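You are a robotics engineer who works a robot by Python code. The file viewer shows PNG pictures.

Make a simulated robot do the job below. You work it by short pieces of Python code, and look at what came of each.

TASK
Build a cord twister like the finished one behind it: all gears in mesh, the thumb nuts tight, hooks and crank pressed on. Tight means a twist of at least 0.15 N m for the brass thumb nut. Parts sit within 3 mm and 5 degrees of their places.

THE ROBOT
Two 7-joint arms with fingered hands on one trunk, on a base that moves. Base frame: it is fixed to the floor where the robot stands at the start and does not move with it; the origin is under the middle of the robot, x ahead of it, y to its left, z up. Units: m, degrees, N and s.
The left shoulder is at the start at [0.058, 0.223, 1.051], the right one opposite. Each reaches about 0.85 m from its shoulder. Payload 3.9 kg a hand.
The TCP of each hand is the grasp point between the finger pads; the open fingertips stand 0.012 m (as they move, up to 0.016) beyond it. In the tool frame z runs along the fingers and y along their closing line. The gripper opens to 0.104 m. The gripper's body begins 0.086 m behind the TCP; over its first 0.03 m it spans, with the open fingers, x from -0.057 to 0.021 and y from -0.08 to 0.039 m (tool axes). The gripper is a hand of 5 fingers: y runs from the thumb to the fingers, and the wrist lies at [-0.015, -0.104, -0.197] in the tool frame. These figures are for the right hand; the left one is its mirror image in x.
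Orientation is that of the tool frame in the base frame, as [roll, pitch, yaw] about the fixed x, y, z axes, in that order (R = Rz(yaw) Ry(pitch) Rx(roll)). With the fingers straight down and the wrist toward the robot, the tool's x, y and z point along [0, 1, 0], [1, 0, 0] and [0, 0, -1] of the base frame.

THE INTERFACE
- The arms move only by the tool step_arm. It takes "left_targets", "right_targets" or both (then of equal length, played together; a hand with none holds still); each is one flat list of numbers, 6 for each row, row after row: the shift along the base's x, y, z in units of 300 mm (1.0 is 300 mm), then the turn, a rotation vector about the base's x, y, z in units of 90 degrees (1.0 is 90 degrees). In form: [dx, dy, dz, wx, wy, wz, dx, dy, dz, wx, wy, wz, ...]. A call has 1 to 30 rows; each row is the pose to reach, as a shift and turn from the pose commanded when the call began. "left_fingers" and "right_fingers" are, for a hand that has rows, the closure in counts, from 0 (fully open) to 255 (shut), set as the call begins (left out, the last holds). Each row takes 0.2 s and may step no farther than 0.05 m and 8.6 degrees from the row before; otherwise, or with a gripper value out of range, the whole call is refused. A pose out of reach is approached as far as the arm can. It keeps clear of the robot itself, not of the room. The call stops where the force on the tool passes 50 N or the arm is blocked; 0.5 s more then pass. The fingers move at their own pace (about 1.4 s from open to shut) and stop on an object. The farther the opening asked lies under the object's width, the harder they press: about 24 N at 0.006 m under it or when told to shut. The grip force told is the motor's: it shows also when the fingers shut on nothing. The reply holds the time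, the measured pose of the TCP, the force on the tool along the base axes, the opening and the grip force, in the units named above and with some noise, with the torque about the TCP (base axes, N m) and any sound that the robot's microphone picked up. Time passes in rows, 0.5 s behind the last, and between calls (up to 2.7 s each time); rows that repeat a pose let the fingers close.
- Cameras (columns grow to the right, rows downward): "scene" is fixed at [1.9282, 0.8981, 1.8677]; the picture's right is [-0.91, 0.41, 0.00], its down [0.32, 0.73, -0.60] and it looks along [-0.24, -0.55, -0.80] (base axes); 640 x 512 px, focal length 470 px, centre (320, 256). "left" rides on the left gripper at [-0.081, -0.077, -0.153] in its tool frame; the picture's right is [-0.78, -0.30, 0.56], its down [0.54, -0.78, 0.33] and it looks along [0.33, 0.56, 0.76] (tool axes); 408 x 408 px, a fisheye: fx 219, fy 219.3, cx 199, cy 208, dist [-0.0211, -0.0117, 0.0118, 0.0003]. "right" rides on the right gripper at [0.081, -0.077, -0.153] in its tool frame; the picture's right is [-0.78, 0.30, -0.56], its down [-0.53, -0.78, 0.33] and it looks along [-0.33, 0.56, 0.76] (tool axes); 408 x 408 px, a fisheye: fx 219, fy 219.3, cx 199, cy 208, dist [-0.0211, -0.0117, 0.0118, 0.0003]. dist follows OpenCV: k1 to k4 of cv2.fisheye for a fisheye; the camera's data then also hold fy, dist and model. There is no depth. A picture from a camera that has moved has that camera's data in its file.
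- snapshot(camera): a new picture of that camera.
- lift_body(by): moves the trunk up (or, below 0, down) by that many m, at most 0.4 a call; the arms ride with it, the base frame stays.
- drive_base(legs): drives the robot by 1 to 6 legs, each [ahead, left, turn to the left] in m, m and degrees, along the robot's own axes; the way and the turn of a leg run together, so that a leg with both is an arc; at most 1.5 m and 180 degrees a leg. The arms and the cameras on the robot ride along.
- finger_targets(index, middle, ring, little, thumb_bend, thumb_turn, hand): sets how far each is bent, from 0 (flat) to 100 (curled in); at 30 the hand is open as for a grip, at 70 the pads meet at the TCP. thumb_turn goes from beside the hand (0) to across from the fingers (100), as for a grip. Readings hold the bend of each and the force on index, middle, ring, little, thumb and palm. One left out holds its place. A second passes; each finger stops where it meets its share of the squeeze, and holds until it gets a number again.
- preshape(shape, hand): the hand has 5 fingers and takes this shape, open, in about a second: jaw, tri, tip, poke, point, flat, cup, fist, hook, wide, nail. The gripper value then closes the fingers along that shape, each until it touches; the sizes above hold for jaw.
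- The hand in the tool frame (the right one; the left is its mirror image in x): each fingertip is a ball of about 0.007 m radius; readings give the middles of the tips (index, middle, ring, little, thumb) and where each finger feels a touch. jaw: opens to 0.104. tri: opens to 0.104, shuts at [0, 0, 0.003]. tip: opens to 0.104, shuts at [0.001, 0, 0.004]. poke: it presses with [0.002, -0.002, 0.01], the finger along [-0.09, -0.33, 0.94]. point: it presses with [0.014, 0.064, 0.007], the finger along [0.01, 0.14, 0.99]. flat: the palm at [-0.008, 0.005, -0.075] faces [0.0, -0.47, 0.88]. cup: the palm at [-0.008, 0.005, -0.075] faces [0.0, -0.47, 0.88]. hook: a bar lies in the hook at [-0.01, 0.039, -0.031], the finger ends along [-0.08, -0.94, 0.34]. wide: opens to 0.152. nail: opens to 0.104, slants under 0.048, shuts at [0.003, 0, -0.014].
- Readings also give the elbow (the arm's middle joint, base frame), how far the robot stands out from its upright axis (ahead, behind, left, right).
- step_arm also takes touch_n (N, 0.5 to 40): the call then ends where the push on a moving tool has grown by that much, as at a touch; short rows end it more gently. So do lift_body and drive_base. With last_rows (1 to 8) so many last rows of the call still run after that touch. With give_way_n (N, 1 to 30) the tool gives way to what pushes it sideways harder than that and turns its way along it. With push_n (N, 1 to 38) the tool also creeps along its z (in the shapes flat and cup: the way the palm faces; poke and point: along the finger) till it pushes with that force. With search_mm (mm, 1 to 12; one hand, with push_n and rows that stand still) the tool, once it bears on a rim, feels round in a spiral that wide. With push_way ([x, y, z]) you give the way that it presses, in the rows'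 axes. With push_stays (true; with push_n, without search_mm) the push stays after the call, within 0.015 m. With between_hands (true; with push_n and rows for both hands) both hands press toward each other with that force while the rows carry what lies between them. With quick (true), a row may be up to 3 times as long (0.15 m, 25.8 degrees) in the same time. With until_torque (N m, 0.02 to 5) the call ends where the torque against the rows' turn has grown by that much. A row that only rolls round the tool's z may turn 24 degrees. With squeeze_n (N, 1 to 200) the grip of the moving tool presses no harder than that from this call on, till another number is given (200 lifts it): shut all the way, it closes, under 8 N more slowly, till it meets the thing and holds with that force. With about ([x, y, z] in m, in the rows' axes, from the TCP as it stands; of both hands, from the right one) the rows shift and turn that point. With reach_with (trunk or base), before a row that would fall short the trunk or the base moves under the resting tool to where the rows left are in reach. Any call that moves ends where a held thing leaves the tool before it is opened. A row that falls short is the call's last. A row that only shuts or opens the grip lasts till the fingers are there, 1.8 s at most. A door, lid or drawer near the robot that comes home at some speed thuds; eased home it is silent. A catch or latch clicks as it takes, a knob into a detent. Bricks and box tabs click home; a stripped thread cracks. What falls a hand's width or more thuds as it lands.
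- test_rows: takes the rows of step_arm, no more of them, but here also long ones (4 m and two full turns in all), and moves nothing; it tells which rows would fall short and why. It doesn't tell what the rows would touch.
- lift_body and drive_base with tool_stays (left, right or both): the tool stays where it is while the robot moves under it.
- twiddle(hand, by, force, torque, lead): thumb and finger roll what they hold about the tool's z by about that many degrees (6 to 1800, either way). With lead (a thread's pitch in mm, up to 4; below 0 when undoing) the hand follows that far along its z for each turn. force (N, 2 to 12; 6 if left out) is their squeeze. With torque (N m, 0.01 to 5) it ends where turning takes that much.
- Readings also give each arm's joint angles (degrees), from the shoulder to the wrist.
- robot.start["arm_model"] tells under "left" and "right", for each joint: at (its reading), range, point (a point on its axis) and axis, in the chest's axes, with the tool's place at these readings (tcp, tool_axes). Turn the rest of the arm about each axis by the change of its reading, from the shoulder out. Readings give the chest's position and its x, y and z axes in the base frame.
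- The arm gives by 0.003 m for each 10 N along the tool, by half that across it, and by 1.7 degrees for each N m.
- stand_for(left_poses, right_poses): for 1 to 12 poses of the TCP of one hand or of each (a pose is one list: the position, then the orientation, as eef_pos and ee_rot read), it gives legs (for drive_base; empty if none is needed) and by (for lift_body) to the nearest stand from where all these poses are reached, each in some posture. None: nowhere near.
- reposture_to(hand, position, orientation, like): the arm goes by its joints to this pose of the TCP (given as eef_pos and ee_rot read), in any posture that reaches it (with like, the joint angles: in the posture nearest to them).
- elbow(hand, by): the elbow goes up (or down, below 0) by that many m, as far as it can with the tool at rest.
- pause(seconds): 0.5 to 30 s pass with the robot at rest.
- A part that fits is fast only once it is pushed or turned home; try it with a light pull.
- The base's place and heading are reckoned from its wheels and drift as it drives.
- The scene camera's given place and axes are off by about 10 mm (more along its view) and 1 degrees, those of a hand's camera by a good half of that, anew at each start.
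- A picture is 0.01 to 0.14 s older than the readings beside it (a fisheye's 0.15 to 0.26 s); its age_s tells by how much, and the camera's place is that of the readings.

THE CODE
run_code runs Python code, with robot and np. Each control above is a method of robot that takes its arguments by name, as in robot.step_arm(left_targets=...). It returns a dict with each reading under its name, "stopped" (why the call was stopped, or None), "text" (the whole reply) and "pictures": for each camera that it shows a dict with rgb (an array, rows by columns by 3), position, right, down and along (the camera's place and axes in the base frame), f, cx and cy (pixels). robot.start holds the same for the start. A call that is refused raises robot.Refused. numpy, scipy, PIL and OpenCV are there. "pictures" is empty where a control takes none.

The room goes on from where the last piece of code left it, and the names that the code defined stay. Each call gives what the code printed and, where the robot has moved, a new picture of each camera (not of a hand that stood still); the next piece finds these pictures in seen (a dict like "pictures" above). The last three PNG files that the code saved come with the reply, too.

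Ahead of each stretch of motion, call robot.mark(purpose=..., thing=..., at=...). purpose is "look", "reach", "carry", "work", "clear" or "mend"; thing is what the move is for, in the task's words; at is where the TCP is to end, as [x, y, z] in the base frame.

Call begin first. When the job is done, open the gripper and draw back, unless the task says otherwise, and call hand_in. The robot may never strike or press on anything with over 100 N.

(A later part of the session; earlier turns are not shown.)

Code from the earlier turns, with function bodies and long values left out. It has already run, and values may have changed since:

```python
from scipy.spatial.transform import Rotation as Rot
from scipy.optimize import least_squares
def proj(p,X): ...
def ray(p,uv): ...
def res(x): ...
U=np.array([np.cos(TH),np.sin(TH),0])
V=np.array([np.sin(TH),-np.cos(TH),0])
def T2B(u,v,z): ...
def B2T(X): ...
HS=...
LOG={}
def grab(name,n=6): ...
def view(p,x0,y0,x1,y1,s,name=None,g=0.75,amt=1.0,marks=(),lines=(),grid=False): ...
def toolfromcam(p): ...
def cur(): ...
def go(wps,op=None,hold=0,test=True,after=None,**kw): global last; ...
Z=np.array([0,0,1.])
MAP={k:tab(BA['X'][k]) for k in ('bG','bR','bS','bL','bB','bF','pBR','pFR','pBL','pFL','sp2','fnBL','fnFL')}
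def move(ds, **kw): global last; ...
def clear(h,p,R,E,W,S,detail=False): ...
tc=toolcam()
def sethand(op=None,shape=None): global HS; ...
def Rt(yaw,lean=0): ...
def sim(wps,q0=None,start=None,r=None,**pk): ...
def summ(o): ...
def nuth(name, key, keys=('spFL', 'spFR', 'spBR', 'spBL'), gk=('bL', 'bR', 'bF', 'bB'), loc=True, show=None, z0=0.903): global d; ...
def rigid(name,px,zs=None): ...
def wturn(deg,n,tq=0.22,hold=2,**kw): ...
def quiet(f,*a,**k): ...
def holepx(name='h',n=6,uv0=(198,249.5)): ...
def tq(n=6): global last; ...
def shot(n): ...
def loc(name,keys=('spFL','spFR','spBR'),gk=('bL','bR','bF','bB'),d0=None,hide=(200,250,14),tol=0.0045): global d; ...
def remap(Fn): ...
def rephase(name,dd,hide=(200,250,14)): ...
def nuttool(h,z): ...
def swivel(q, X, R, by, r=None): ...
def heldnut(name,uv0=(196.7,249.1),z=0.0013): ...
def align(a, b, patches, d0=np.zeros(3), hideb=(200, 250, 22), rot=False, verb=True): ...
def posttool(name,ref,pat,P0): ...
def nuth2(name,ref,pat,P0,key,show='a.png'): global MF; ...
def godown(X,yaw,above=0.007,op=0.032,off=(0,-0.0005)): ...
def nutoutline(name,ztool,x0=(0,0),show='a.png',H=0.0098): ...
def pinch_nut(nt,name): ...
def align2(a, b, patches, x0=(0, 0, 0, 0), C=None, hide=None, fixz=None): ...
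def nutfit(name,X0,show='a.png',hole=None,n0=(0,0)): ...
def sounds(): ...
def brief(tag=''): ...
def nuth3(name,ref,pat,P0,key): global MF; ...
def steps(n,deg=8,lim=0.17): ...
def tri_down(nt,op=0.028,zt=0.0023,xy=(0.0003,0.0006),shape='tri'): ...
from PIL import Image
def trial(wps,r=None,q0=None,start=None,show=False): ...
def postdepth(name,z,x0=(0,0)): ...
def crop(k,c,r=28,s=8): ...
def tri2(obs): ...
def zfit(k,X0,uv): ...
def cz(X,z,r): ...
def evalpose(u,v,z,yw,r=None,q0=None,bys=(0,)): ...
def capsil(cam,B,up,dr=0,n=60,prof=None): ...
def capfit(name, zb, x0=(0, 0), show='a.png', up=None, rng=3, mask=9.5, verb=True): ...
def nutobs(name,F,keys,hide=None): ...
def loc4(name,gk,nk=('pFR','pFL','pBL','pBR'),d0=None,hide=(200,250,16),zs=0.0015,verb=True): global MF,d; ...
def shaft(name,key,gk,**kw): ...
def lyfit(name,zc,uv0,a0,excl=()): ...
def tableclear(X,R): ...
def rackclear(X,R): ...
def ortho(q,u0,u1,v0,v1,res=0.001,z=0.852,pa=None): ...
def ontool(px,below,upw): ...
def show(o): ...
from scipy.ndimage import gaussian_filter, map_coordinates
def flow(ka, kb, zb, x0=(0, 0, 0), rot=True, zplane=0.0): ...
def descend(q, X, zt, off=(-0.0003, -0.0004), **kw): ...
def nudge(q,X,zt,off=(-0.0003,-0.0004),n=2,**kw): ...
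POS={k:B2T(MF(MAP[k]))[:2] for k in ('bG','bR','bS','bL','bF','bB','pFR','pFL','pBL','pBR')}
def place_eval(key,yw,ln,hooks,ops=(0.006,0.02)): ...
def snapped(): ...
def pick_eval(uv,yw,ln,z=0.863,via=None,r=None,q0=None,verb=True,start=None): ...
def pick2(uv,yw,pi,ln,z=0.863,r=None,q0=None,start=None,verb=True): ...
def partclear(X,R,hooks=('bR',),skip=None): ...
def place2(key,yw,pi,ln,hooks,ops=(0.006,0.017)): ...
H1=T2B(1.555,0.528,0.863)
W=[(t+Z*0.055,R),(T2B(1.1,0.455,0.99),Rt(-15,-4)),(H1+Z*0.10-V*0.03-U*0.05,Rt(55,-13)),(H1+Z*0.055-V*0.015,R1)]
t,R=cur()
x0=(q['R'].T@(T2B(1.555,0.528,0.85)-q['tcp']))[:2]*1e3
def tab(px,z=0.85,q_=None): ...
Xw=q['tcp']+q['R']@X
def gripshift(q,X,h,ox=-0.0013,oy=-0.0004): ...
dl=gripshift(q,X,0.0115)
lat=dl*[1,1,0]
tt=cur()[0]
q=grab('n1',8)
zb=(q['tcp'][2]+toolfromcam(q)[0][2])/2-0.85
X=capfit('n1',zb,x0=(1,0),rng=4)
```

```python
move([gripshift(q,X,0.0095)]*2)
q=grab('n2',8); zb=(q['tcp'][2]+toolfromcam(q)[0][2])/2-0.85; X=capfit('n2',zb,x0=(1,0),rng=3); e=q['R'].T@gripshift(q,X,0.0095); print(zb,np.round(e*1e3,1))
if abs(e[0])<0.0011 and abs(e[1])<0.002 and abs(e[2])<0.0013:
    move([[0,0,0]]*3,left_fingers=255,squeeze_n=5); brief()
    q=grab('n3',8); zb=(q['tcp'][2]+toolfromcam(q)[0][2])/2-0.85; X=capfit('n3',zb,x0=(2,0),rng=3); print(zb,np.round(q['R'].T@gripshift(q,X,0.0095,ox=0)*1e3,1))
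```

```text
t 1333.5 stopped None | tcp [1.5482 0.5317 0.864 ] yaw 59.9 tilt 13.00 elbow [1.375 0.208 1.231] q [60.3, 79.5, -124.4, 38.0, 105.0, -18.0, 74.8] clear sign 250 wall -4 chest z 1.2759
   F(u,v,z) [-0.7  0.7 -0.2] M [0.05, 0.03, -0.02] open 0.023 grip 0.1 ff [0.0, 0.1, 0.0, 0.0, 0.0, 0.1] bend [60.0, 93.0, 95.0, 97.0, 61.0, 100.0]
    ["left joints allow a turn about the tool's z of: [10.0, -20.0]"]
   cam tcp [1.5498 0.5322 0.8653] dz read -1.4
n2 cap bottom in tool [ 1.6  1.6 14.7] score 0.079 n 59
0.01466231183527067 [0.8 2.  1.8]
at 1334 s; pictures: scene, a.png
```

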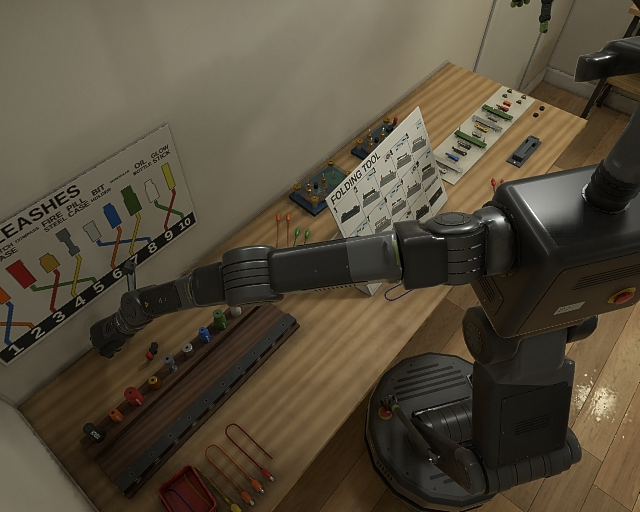

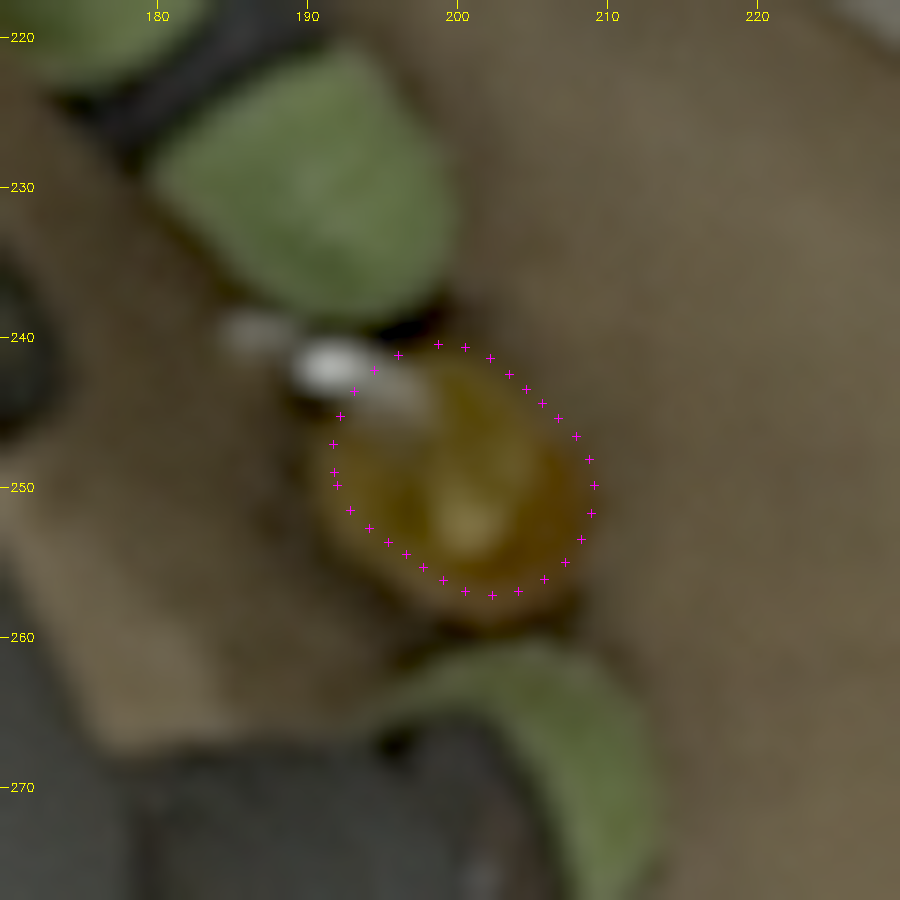

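```python
def flow(ka,kb,zb,x0=(0,0,0),rot=True,reg=lambda T:(T[:,1]<0.56)&(T[:,1]>0.42)):
    qa,qb=LOG[ka],LOG[kb]; upw=qa['R'].T@Z
    f=lambda q:(lambda g:gaussian_filter(g,1.0)-gaussian_filter(g,6))(np.log(q['rgbf'].mean(2)+8))
    A,B=f(qa),f(qb); yy,xx=np.mgrid[10:400:2,10:400:2]; px=np.c_[xx.ravel(),yy.ravel()].astype(float)
    px=px[np.hypot(px[:,0]-199,px[:,1]-208)<195]
    rr=np.array([ray(tc,p) for p in px]); p_=np.array(tc['position']); s=(-zb-p_@upw)/(rr@upw); P=p_+rr*s[:,None]
    Tt=np.array([B2T(qa['tcp']+qa['R']@p) for p in P])
    m=(s>0)&(s<0.4)&reg(Tt)&((px[:,0]>222)|(px[:,1]<190)&(px[:,0]>185)|(px[:,1]>308)&(px[:,0]>110))
    P=P[m]; px=px[m]; a=map_coordinates(A,px.T[::-1],order=1); w0=Rot.from_matrix(qa['R'].T@qb['R']).as_rotvec()
    def res(x):
        Rr=Rot.from_rotvec(w0+x[3:6]*1e-3).as_matrix(); uv=proj(tc,(P-x[:3]*1e-3)@Rr); return np.r_[(map_coordinates(B,uv.T[::-1],order=1)-a)/0.02,x[3:6]/(0.3 if rot else 0.01)]
    s=least_squares(res,np.r_[x0,0,0,0],loss='soft_l1',x_scale=1.0,jac='3-point'); return s.x.round(2),int(m.sum()),round(float(np.std(s.fun)),2)
fl=flow('n1','n2',0.0146,(0,-1,2),reg=lambda T:(T[:,1]<0.575)&(T[:,1]>0.42)); print(fl); upw=q['R'].T@Z; print('dz',fl[0][:3]@upw)
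for zb in (0.0125,0.013,0.0135): X=capfit('n2',zb,x0=(1,0),rng=3,show=None); print(zb,np.round(q['R'].T@gripshift(q,X,0.0095)*1e3,1))
print([np.round(B2T(toolfromcam(robot.snapshot(camera='left')['pictures']['left'])[0]),4) for i in range(3)])
```

```text
(array([-0.38, -1.39,  0.93, -0.3 , -0.1 , -0.71]), 5855, 0.48)
dz -0.8277617934460114
n2 cap bottom in tool [ 0.7  0.8 12.7] score 0.083 n 57
0.0125 [-0.2  1.2 -0.2]
n2 cap bottom in tool [ 1.6 -2.2 13. ] score 0.079 n 60
0.013 [ 0.8 -1.7  0.1]
n2 cap bottom in tool [ 1.9 -2.  13.4] score 0.079 n 60
0.0135 [ 1.  -1.5  0.6]
[array([1.5498, 0.5322, 0.8653]), array([1.5498, 0.5322, 0.8653]), array([1.5498, 0.5322, 0.8653])]
at 1334 s; pictures: none, as the robot has not moved
```

```python
move([q['R']@np.array([0.0005,0.0004,0.0011])]*2)
q=grab('n2b',8); fl=flow('n2','n2b',0.0142,(0.5,0.4,1),reg=lambda T:(T[:,1]<0.575)&(T[:,1]>0.42)); print(fl); zb=0.0142+fl[0][:3]@upw*1e-3
X=capfit('n2b',zb,x0=(1,0),rng=1); e=q['R'].T@gripshift(q,X,0.0095); print(zb,np.round(e*1e3,1))
if abs(e[0])<0.0013 and abs(e[1])<0.0025 and abs(e[2])<0.0013:
    move([[0,0,0]]*3,left_fingers=255,squeeze_n=5); brief()
    q=grab('n3',8); fl=flow('n2b','n3',zb,(0,0,0),reg=lambda T:(T[:,1]<0.575)&(T[:,1]>0.42)); print(fl); zb+=fl[0][:3]@upw*1e-3; X=capfit('n3',zb,x0=(2,0),rng=2,show='b.png'); print(zb,np.round(q['R'].T@gripshift(q,X,0.0095,ox=0)*1e3,1))
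```

```text
t 1334.1 stopped None | tcp [1.5506 0.5309 0.8607] yaw 60.0 tilt 13.00 elbow [1.37  0.204 1.229] q [59.6, 79.3, -124.2, 37.7, 105.8, -17.8, 74.4] clear sign 249 wall -3 chest z 1.2759
   F(u,v,z) [-0.7  0.1  0.3] M [0.02, 0.06, 0.0] open 0.023 grip 0.1 ff [0.1, 0.0, 0.0, 0.1, 0.2, 0.1] bend [60.0, 93.0, 95.0, 97.0, 61.0, 100.0]
    ["left joints allow a turn about the tool's z of: [10.0, -20.0]"]
   cam tcp [1.5502 0.5304 0.8615] dz read -3.3
(array([-0.14, -0.13,  1.37, -0.09,  0.02,  0.77]), 5867, 0.36)
n2b cap bottom in tool [ 1.7  1.5 12.8] score 0.079 n 60
0.012895961227518632 [ 0.9  1.9 -0. ]
t 1335.5 stopped None | tcp [1.5507 0.5309 0.8607] yaw 59.9 tilt 13.00 elbow [1.37  0.204 1.229] q [59.6, 79.3, -124.2, 37.7, 105.8, -17.8, 74.4] clear sign 249 wall -3 chest z 1.2759
   F(u,v,z) [-0.5 -0.4  0.1] M [-0.01, -0.01, 0.0] open 0.0109 grip 3.4 ff [2.5, 0.0, 0.1, 0.0, 2.6, 0.0] bend [67.0, 96.0, 98.0, 99.0, 64.0, 100.0]
    ["left joints allow a turn about the tool's z of: [10.0, -20.0]", 'left_mean force: [-0.14, -0.04, 0.25]', 'left_touch: [[-0.0025, 0.005, 0.0031], -, -, -, [-0.001, -0.0083, 0.0028]]']
   cam tcp [1.5503 0.5304 0.8615] dz read 0.0
 t 1335.5 None tcp [1.5507 0.5309 0.8607] yaw 59.9 M [-0.01, -0.01, 0.0] Ftool [ 0.1 -0.6 -0.1] [-0.1 -0.1 -0.2] ff [2.5, 0.0, 2.6] idx [-1.2 10.7  4. ] mid [  8.1  -3.5 -52.1] th [  0.5 -14.1   1.5]  [[-0.0025, 0.005, 0.0031], -, -, -, [-0.001, -0.0083, 0.0028]]
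(array([ 1.09,  0.33,  0.31,  0.01, -0.02, -1.11]), 5914, 0.42)
n3 cap bottom in tool [-0.2 -1.4 12.7] score 0.093 n 31
0.01235039758160958 [-2.4 -1.  -0.1]
at 1336 s; pictures: scene, left, a.png, b.png
```

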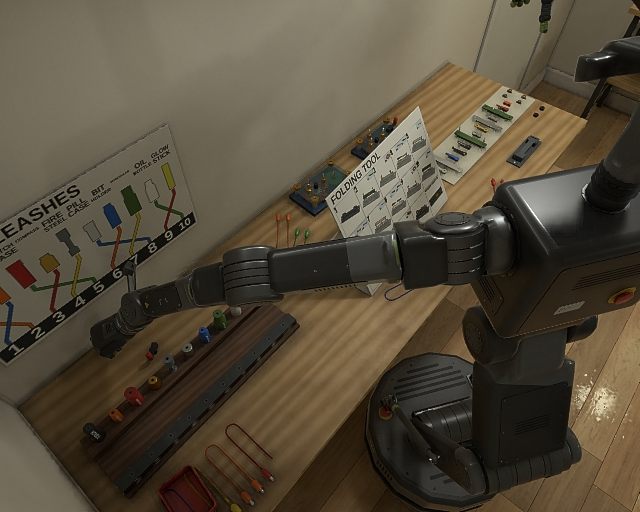

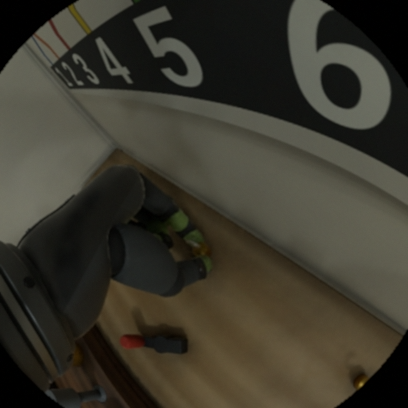

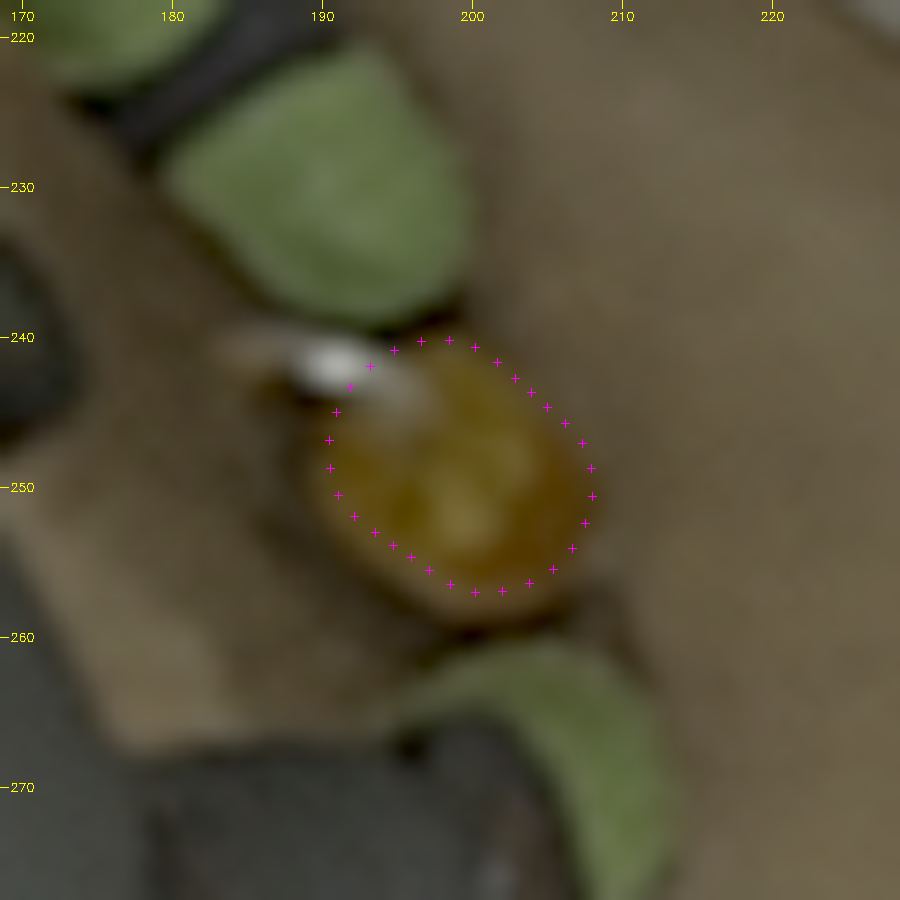

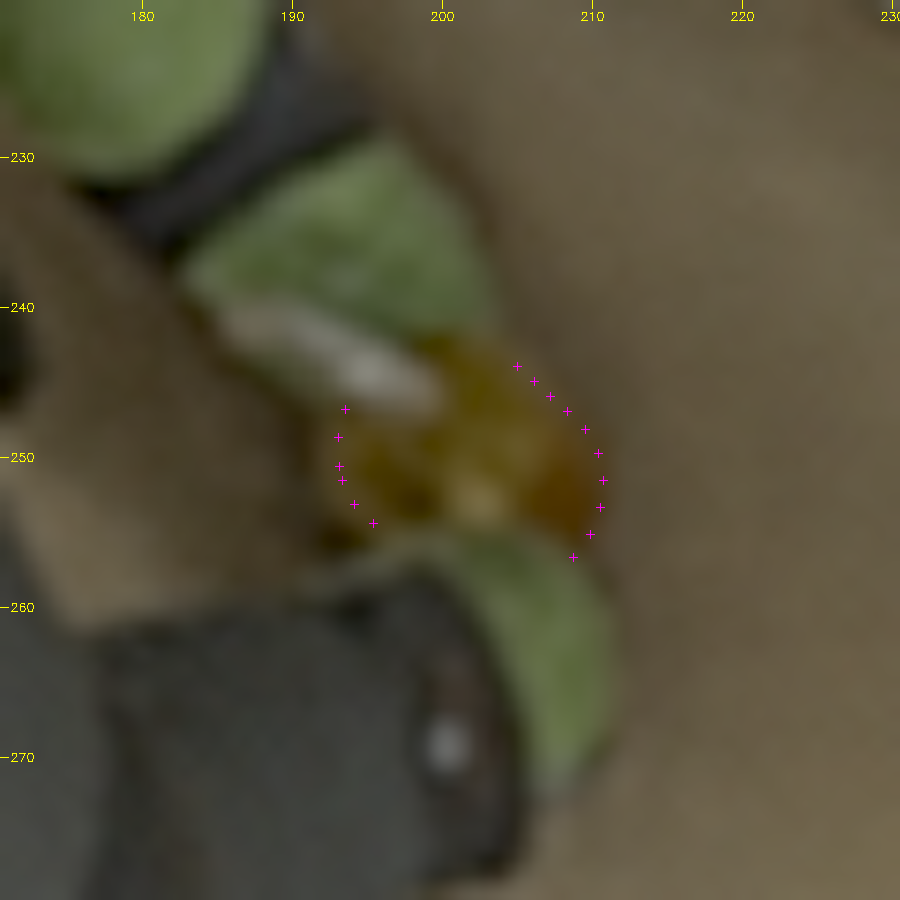

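```python
robot.mark(purpose='mend',thing='hook',at=[float(x) for x in cur()[0]])
dl=q['R']@np.array([-0.002,-0.0008,0]); dl[2]=0.0003
move([dl*0,dl,dl],op=0.019); 
reg1=lambda T:(T[:,1]<0.575)&(T[:,1]>0.42)
q=grab('n4',8); fl=flow('n3','n4',zb,(-2,-1,0),reg=reg1); print(fl); zb+=fl[0][:3]@upw*1e-3
X=capfit('n4',zb,x0=(2,-0.5),rng=1); e=q['R'].T@gripshift(q,X,0.0095,ox=-0.0003); print(zb,np.round(e*1e3,1))
```

```text
t 1337.1 stopped None | tcp [1.5483 0.5317 0.8632] yaw 59.9 tilt 13.00 elbow [1.372 0.207 1.227] q [59.8, 79.2, -124.2, 37.7, 105.4, -18.0, 74.7] clear sign 248 wall -4 chest z 1.2759
   F(u,v,z) [ 0.2  0.1 -0.2] M [-0.03, -0.01, 0.03] open 0.0192 grip 0.0 ff [0.0, 0.0, 0.1, 0.0, 0.1, 0.0] bend [62.0, 93.0, 95.0, 96.0, 62.0, 100.0]
    ["left joints allow a turn about the tool's z of: [10.0, -20.0]"]
   cam tcp [1.5483 0.5319 0.8623] dz read 2.5
(array([-1.19, -0.51,  0.13, -0.08,  0.07, -0.02]), 5934, 0.41)
n4 cap bottom in tool [ 0.8 -0.9 12.6] score 0.091 n 47
0.012488821063318795 [-1.1 -0.4 -0.2]
at 1337 s; pictures: scene, left, a.png
```

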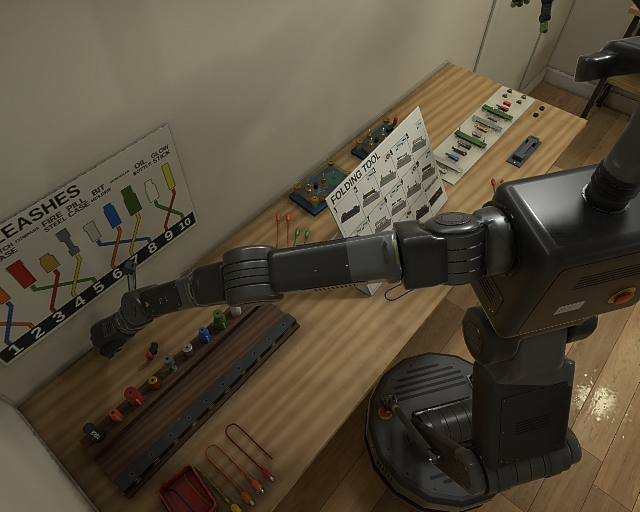

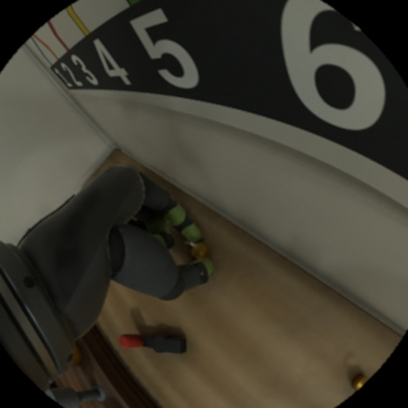

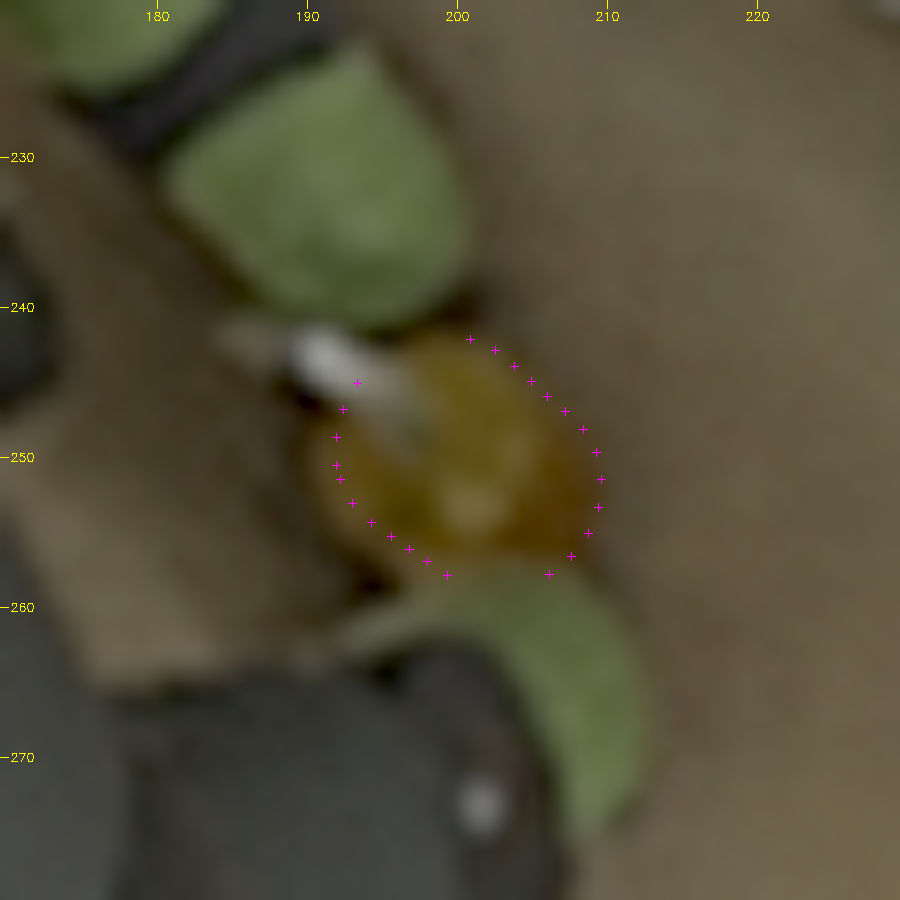

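```python
dl=q['R']@np.array([-0.0008,0,0]); dl[2]=0
move([dl]*4,left_fingers=255,squeeze_n=5); brief()
q=grab('n5',8); fl=flow('n4','n5',zb,(-1,0,0),reg=reg1); print(fl); zb+=fl[0][:3]@upw*1e-3
X=capfit('n5',zb,x0=(2,-0.5),rng=2); e=q['R'].T@gripshift(q,X,0.0095,ox=-0.0003); print(zb,np.round(e*1e3,1))
```

```text
t 1338.8 stopped None | tcp [1.547  0.5323 0.8625] yaw 60.0 tilt 13.00 elbow [1.372 0.207 1.227] q [60.0, 79.1, -124.3, 37.7, 105.1, -18.1, 74.9] clear sign 248 wall -5 chest z 1.2759
   F(u,v,z) [-0.2 -0.4  0.5] M [0.03, 0.01, -0.02] open 0.0037 grip 5.2 ff [5.0, 0.1, 0.0, 0.1, 5.7, 0.0] bend [65.0, 98.0, 100.0, 100.0, 68.0, 100.0]
    ["left joints allow a turn about the tool's z of: [10.0, -20.0]", 'left_mean force: [0.01, -0.26, 0.26]', 'left_touch: [[0.0, 0.0059, 0.0042], -, -, -, [0.0014, -0.0072, 0.0043]]']
   cam tcp [1.5476 0.5329 0.8616] dz read -0.7
 t 1338.8 None tcp [1.547  0.5323 0.8625] yaw 60.0 M [0.03, 0.01, -0.02] Ftool [ 0.1 -0.3 -0.5] [-0.3  0.1 -0.2] ff [5.0, 0.1, 5.7] idx [-1.  10.7  5.1] mid [  8.3  -2.7 -55.5] th [ -0.1 -12.2   3.1]  [[0.0, 0.0059, 0.0042], -, -, -, [0.0014, -0.0072, 0.0043]]
(array([-1.43, -0.49,  0.39,  0.03, -0.21,  0.67]), 5911, 0.44)
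n5 cap bottom in tool [ 5.6  0.8 11.5] score 0.088 n 26
0.012428002089224907 [ 3.8  1.2 -1.4]
at 1339 s; pictures: scene, left, a.png
```

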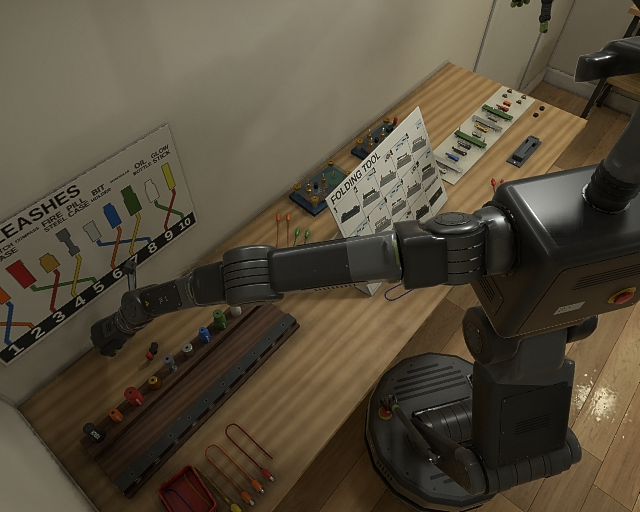

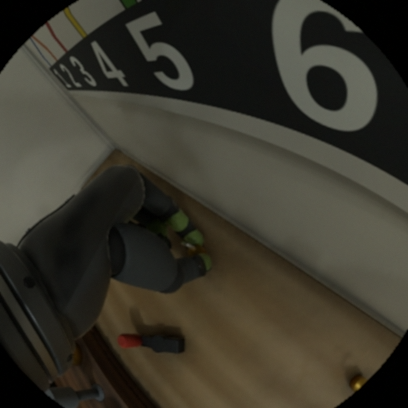

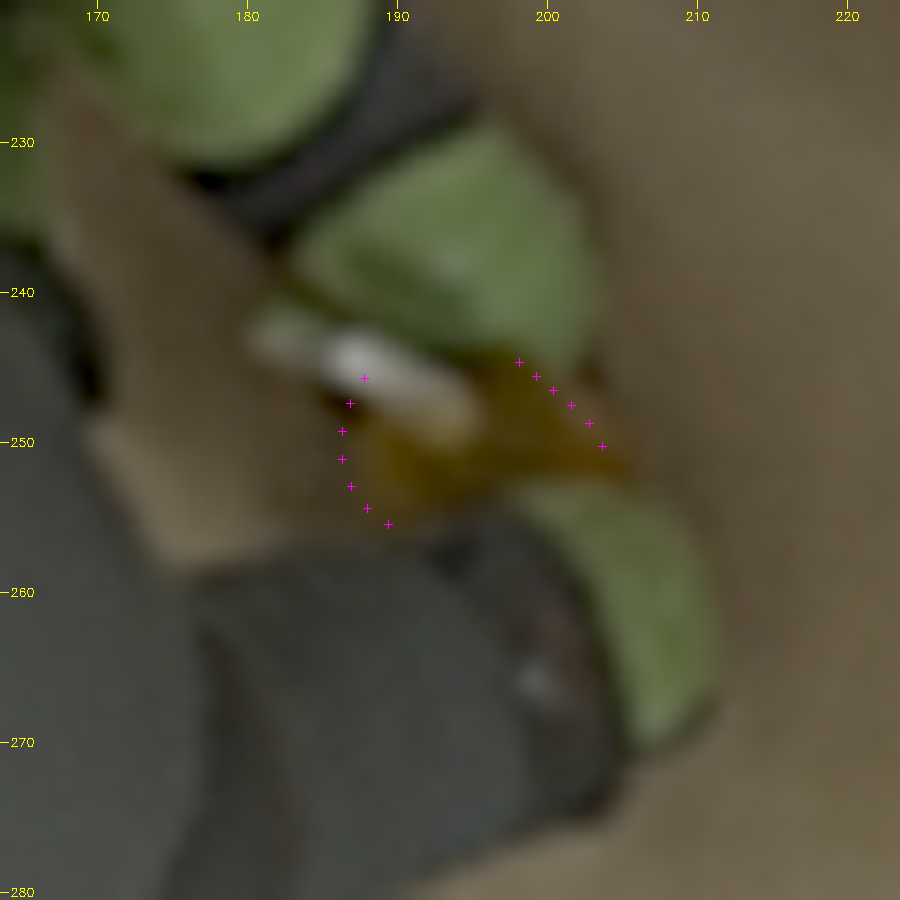

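```python
sethand(0.006); t,R=cur(); XB=np.array([0.0043,0.0,0.012])
for yw in (-68,-73,-78):
    Rp=Rt(yw,-13); Xs=T2B(*POS['bF'],0.8936)-Rp@XB
    W=[(t+Z*0.05-V*0.015,R),(T2B(1.48,0.49,0.97),Rt(52,-13)),(T2B(1.1,0.455,0.99),Rt(-30,-13)),(Xs+Z*0.065+U*0.03,Rt(yw+3,-13)),(Xs+Z*0.034,Rp)]
    o=sim(W); print(yw,len(o),summ(o),partclear(Xs,Rp,('bR','bL'),'bF'))
    o2=sim(W+[(Xs,Rp)]); print('    ',summ(o2[-2:]))
show(o)
```

```text
-68 22 sign 48 wall 5 self 307 err 0.000 lim 21 endq [ 75  54 -93  74 113 -41 -23] bL 6.0 bR 9.4
     sign 50 wall 34 self 301 err 0.000 lim 49 endq [ 71  52 -93  70 115 -38 -27]
-73 22 sign 54 wall 5 self 304 err 0.000 lim 21 endq [ 74  52 -92  70 117 -45 -31] bL 6.7 bR 8.7
     sign 56 wall 33 self 298 err 0.000 lim 45 endq [ 70  50 -91  67 119 -42 -36]
-78 23 sign 59 wall 5 self 301 err 0.000 lim 21 endq [ 74  51 -91  67 120 -49 -39] bL 7.8 bR 8.0
     sign 55 wall 25 self 294 err 0.000 lim 42 endq [ 70  49 -90  63 122 -47 -43]
    [1.548 0.527 0.882] 60 [  68   84 -126   44   92  -21   82] [1.39 0.2  1.25] [264.   5.] 357 0.0
    [1.537 0.515 0.915] 59 [  78   93 -120   57   72  -30   89] [1.42 0.16 1.27] [288.  16.] 361 0.0
    [1.513 0.504 0.942] 56 [  81  100 -113   68   63  -36   89] [1.44 0.13 1.27] [301.  27.] 359 0.0
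    [1.483 0.493 0.962] 53 [  82  104 -109   78   58  -41   89] [1.45 0.11 1.28] [307.  36.] 355 0.0
    [1.451 0.487 0.972] 46 [  82  107 -106   84   57  -42   85] [1.45 0.1  1.28] [299.  39.] 352 0.0
    [1.417 0.484 0.973] 38 [  82  107 -106   89   57  -40   82] [1.46 0.09 1.28] [274.  40.] 351 0.0
    [1.383 0.481 0.975] 31 [  81  107 -105   92   57  -39   77] [1.46 0.09 1.28] [242.  41.] 351 0.0
    [1.348 0.478 0.977] 24 [  81  107 -104   95   58  -37   72] [1.45 0.09 1.28] [212.  43.] 352 0.0
    [1.314 0.475 0.979] 16 [  81  106 -103   98   60  -36   67] [1.45 0.1  1.28] [185.  45.] 353 0.0
    [1.28  0.472 0.981] 9 [  80  105 -102  100   63  -34   61] [1.45 0.11 1.28] [159.  47.] 355 0.0
    [1.246 0.468 0.982] 1 [  80  103 -101  101   66  -34   54] [1.44 0.12 1.28] [135.  48.] 357 0.0
    [1.212 0.465 0.984] -6 [  80  100 -100  102   70  -33   47] [1.44 0.13 1.28] [113.  48.] 359 0.0
    [1.177 0.462 0.986] -13 [  80   97 -100  102   75  -33   40] [1.43 0.14 1.28] [94. 47.] 359 0.0
    [1.143 0.459 0.988] -21 [ 80  94 -99 101  80 -33  32] [1.42 0.16 1.27] [79. 46.] 354 0.0
    [1.109 0.456 0.989] -28 [ 81  90 -99 100  85 -34  24] [1.41 0.18 1.27] [68. 44.] 349 0.0
    [1.078 0.454 0.988] -35 [ 81  86 -98  98  91 -34  15] [1.39 0.2  1.27] [63. 40.] 345 0.0
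    [1.049 0.452 0.985] -43 [ 81  81 -98  95  97 -35   5] [1.37 0.21 1.26] [60. 37.] 343 0.0
    [1.019 0.45  0.982] -50 [ 80  76 -97  91 104 -37  -5] [1.35 0.23 1.26] [59. 34.] 341 0.0
    [0.99  0.448 0.978] -58 [ 79  71 -96  87 109 -40 -14] [1.33 0.25 1.25] [59. 33.] 337 0.0
    [0.961 0.447 0.975] -65 [ 78  66 -94  82 114 -43 -23] [1.3  0.26 1.24] [60. 32.] 330 0.0
    [0.932 0.445 0.97 ] -72 [ 77  60 -92  76 118 -47 -31] [1.27 0.28 1.23] [63. 33.] 319 0.0
    [0.903 0.444 0.953] -77 [ 75  54 -91  70 120 -49 -37] [1.24 0.28 1.22] [61. 27.] 307 0.0
    [0.891 0.444 0.94 ] -78 [ 74  51 -91  67 120 -49 -39] [1.22 0.29 1.21] [60. 25.] 301 0.0
at 1339 s; pictures: none, as the robot has not moved
```

```python
yw=-76; Rp=Rt(yw,-13); Xs=T2B(*POS['bF'],0.8936)-Rp@XB
W=[(t+Z*0.05-V*0.015,R),(T2B(1.48,0.49,0.97),Rt(52,-13)),(T2B(1.1,0.455,0.99),Rt(-30,-13)),(Xs+Z*0.068+U*0.025,Rt(yw+3,-13)),(Xs+Z*0.032,Rp)]
robot.mark(purpose='carry',thing='hook',at=[float(x) for x in Xs])
go(W,step=0.038,hold=1); brief()
q=grab('n6',8); upw=q['R'].T@Z; pt=shaft('n6','bF',('bL','bR')); X=capfit('n6',0.0125,x0=(4,0),rng=2,show=None)
print('shaft - cap, base',np.round(q['R']@(pt-X)*1e3,1),'horizontal in tool',np.round(((pt-X)-upw*((pt-X)@upw))*1e3,1))
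view(q,170,215,250,295,11,'a.png',g=0.65,amt=1.2,grid=True,marks=[proj(tc,pt)]+list(capsil(tc,X,upw)[::3]))
```

```text
t 1344.9 stopped None | tcp [0.8906 0.4434 0.9396] yaw -75.8 tilt 12.90 elbow [1.229 0.281 1.211] q [70.7, 52.1, -86.1, 69.1, 115.4, -47.7, -34.9] clear sign 56 wall 31 chest z 1.2803
   F(u,v,z) [-0.3  1.   0.4] M [-0.01, 0.0, 0.02] open 0.001 grip 4.8 ff [5.3, 0.0, 0.0, 0.1, 5.5, 0.1] bend [66.0, 99.0, 100.0, 100.0, 69.0, 100.0]
    ["left joints allow a turn about the tool's z of: [40.0, -170.0]", 'left_touch: [[0.0006, 0.0043, 0.0036], -, -, -, [-0.0004, -0.0062, 0.0033]]']
   cam tcp [0.8911 0.4441 0.9402] yaw -75.8 z axis [-0.2162 -0.0579 -0.9746]
 t 1344.9 None tcp [0.8906 0.4434 0.9396] yaw -75.8 M [-0.01, 0.0, 0.02] Ftool [ 0.8  0.5 -0.6]  ff [5.3, 0.0, 5.5] idx [-2.2  9.1  4.5] mid [  8.7  -2.9 -56.7] th [ -1.2 -11.9   4. ]  [[0.0006, 0.0043, 0.0036], -, -, -, [-0.0004, -0.0062, 0.0033]]
fit xy [ 2.65 -2.81 14.2 ] cost 138.3
fit xy [-8.23 -3.46 50.01] cost 142.2
map shift [-6.01  6.22  3.02] rot -0.96 {'pFR': [0.14, -0.05], 'pFL': [0.19, 0.0], 'pBL': [0.35, 0.06], 'bL': [-2.71, -2.01], 'bR': [-1.77, 6.8]}
bF top in tool [10.5 -1.  34.2] px [207.4 260.7]
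n6 cap bottom in tool [ 4.9  3.  11.7] score 0.117 n 28
shaft - cap, base [  3.4   1.7 -23.2] horizontal in tool [ 0.5 -3.8 -0.1]
at 1345 s; pictures: scene, left, a.png
```

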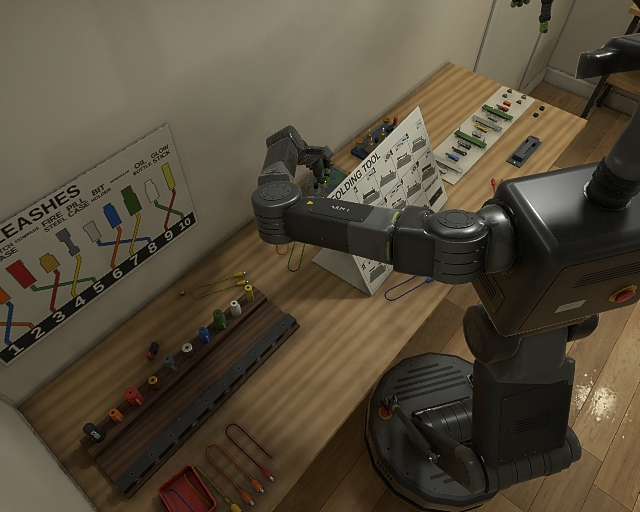

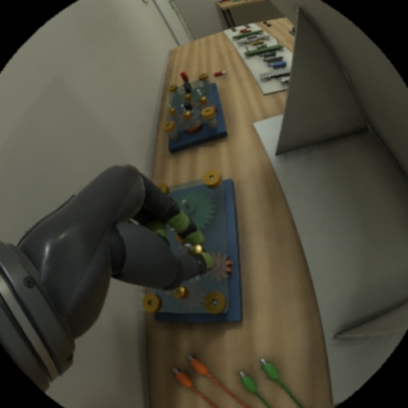

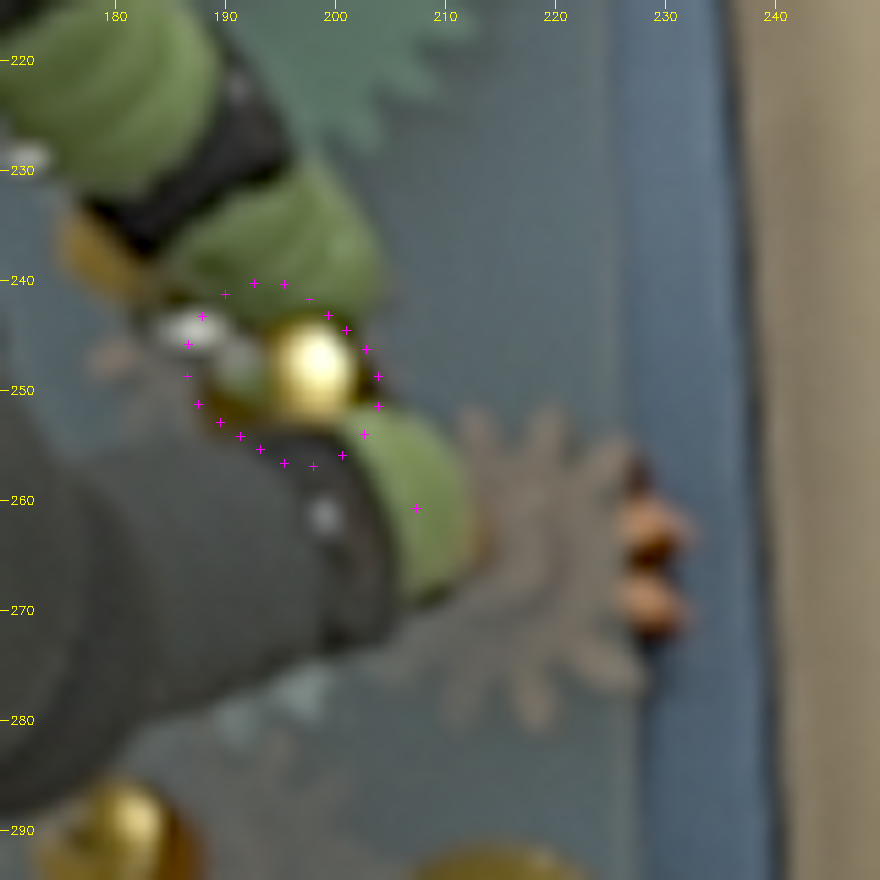

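```python
for gk in ((),('bF',)):
    pt=shaft('n6','bF',gk,hide=(200,255,14))
ims=[view(LOG[k],175,230,220,275,16,None,g=0.55,amt=1.3,grid=True,marks=list(capsil(tc,np.array([0.0045,-0.0004,0.012]),upw)[::2])) for k in ('n5','n6')]
Image.fromarray(np.hstack(ims)).save('b.png')
t_,R_=toolfromcam(q); view(q,135,160,255,335,6,'a.png',g=0.65,amt=1.2,grid=True,marks=[proj(tc,R_.T@(MF([*MAP[k][:2],z_])-t_)) for k,z_ in (('bF',0.9015),('pFR',0.9012),('pFL',0.9012),('pBL',0.9012),('bL',0.9056),('bR',0.9056),('bG',0.9015))])
```

```text
map shift [-6.06  6.48  2.98] rot -0.97 {'pFR': [-0.04, -0.0], 'pFL': [-0.07, -0.01], 'pBL': [0.16, 0.02]}
bF top in tool [10.8 -0.9 34.2] px [207.2 260.7]
fit xy [ 0.73 -0.91  7.91] cost 75.2
map shift [-6.02  6.37  3.  ] rot -0.97 {'pFR': [0.04, -0.01], 'pFL': [0.04, 0.02], 'pBL': [0.24, 0.05], 'bF': [-0.75, -0.05]}
bF top in tool [10.7 -0.9 34.2] px [207.3 260.8]
at 1345 s; pictures: b.png, a.png
```

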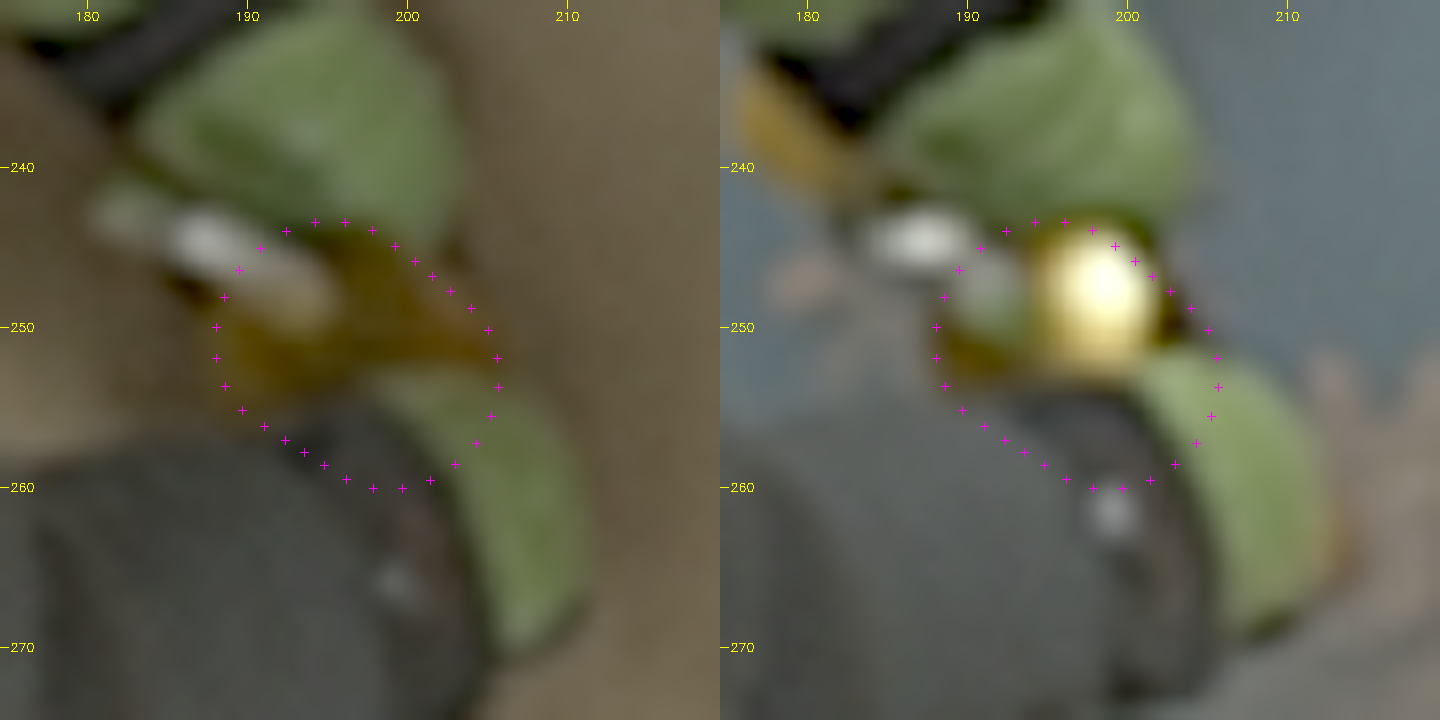

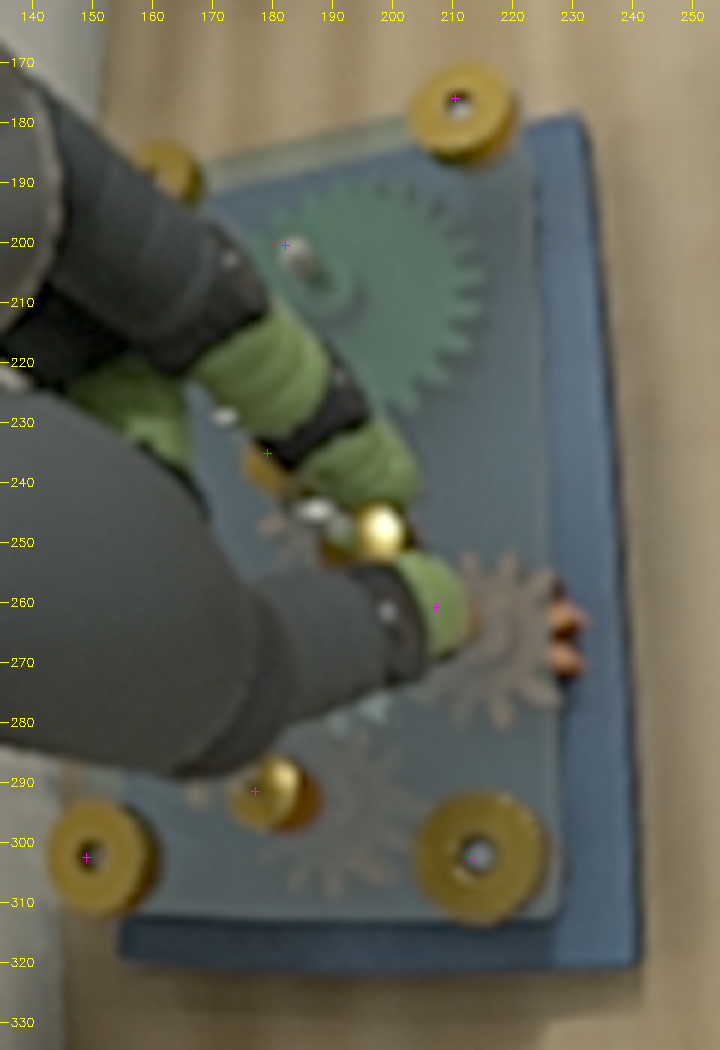

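```python
XB=np.array([0.0047,-0.0001,0.012]); lat=q['R']@np.array([0.0002,-0.0006,0]); lat[2]=0
move([lat*a-Z*z_ for a,z_ in ((0.7,0.008),(1,0.0155),(1,0.019),(1,0.019))]); brief()
q=grab('n7',8); pt=shaft('n7','bF',('bF',),hide=(200,255,14)); e=pt-[0.0008,0,0]-XB; print('horizontal',np.round((e-upw*(e@upw))*1e3,1),'down',-e@upw)
view(q,175,230,220,275,18,'b.png',g=0.55,amt=1.3,grid=True,marks=list(capsil(tc,XB,upw)[::2]))
```

```text
t 1346.0 stopped None | tcp [0.8924 0.4437 0.9197] yaw -75.8 tilt 13.00 elbow [1.223 0.282 1.2  ] q [68.2, 51.1, -85.3, 67.0, 116.0, -46.8, -37.3] clear sign 60 wall 30 chest z 1.2803
   F(u,v,z) [ 0.3 -0.6  0.3] M [-0.01, 0.02, -0.01] open 0.001 grip 4.6 ff [5.3, 0.0, 0.0, 0.0, 5.2, 0.0] bend [66.0, 99.0, 100.0, 100.0, 69.0, 100.0]
    ["left joints allow a turn about the tool's z of: [40.0, -160.0]", 'left_touch: [[-0.0003, 0.0054, 0.0032], -, -, -, [0.0006, -0.0064, 0.0032]]']
   cam tcp [0.8919 0.4437 0.919 ] dz read -19.9
 t 1346.0 None tcp [0.8924 0.4437 0.9197] yaw -75.8 M [-0.01, 0.02, -0.01] Ftool [-0.6 -0.5 -0.2]  ff [5.3, 0.0, 5.2] idx [-2.2  9.1  4.5] mid [  8.7  -2.9 -56.7] th [ -1.2 -11.9   4. ]  [[-0.0003, 0.0054, 0.0032], -, -, -, [0.0006, -0.0064, 0.0032]]
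fit xy [ 0.71 -0.4   8.58] cost 136.1
map shift [-6.98  5.26  0.53] rot -1.07 {'pFR': [0.07, -0.05], 'pFL': [-0.01, -0.03], 'pBL': [0.2, 0.15], 'bF': [-0.34, -0.05]}
bF top in tool [ 5.5  0.7 16.2] px [200.8 254. ]
horizontal [-0.9  0.8  0.2] down 0.004070454883624138
at 1346 s; pictures: scene, left, b.png
```

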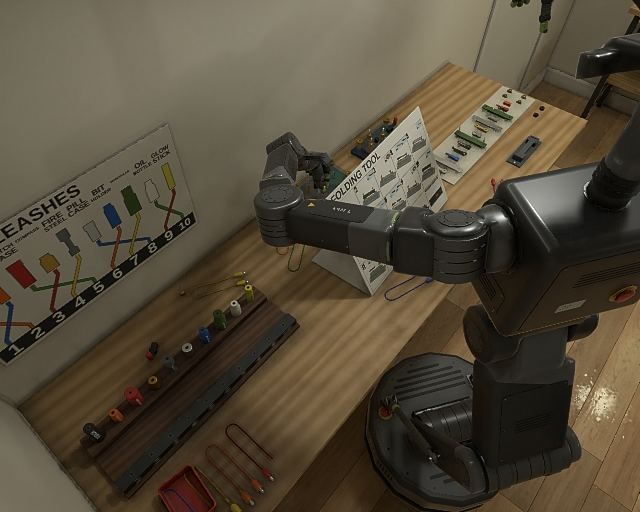

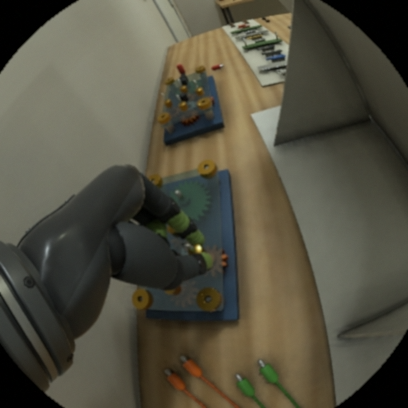

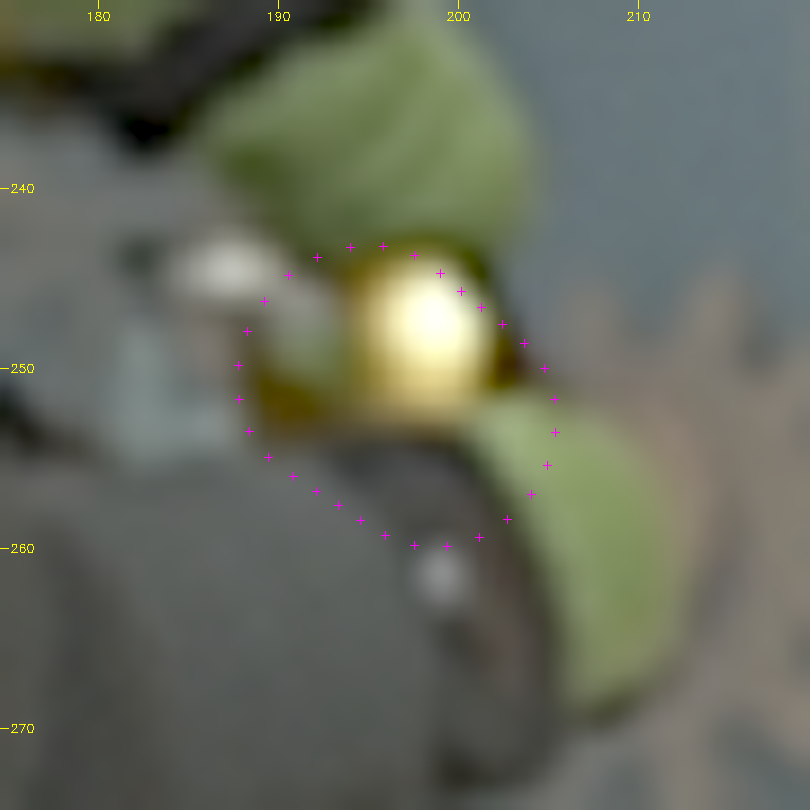

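```python
lat=q['R']@np.array([-0.0005,0.0004,0]); lat[2]=0
move([lat-Z*z_ for z_ in (0.002,0.004,0.006,0.008,0.010,0.0115,0.0125,0.0133,0.0140,0.0145)],touch_n=2.5); brief()
q=grab('n8',8); pt=shaft('n8','bF',('bF',),hide=(200,255,14)); e=pt-[0.0008,0,0]-XB; print('horizontal',np.round((e-upw*(e@upw))*1e3,1),'down',-e@upw)
ims=[view(LOG[k],175,230,220,275,16,None,g=0.55,amt=1.3,grid=True,marks=list(capsil(tc,XB,upw)[::2])) for k in ('n7','n8')]
Image.fromarray(np.hstack(ims)).save('b.png')
```

```text
t 1348.1 stopped None | tcp [0.8917 0.4439 0.9065] yaw -75.8 tilt 13.00 elbow [1.217 0.278 1.192] q [66.5, 50.1, -84.7, 65.5, 116.2, -46.0, -38.7] clear sign 52 wall 30 chest z 1.2803
   F(u,v,z) [-0.3 -0.4  2.2] M [0.01, -0.02, 0.02] open 0.0021 grip 5.0 ff [5.6, 0.0, 0.0, 0.0, 5.7, 0.0] bend [66.0, 99.0, 100.0, 100.0, 69.0, 100.0]
    ["left joints allow a turn about the tool's z of: [40.0, -160.0]", 'left_touch: [[-0.0002, 0.0055, 0.0037], -, -, -, [0.0008, -0.0055, 0.0029]]']
   cam tcp [0.8911 0.443  0.9045] dz read -13.2
 t 1348.1 None tcp [0.8917 0.4439 0.9065] yaw -75.8 M [0.01, -0.02, 0.02] Ftool [-1.   0.2 -2. ]  ff [5.6, 0.0, 5.7] idx [-2.2  9.1  4.5] mid [  9.3  -3.2 -56.8] th [  0.4 -12.4   3.5]  [[-0.0002, 0.0055, 0.0037], -, -, -, [0.0008, -0.0055, 0.0029]]
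fit xy [ 0.98 -0.33  8.88] cost 161.7
map shift [-6.63  5.68 -0.21] rot -0.90 {'pFR': [0.17, 0.03], 'pFL': [-0.04, -0.03], 'pBL': [0.11, 0.47], 'bF': [-0.29, -0.33]}
bF top in tool [ 3.6 -0.   2.5] px [194.1 251. ]
horizontal [ 0.2  0.  -0. ] down -0.009688634626832912
at 1348 s; pictures: scene, left, b.png
```

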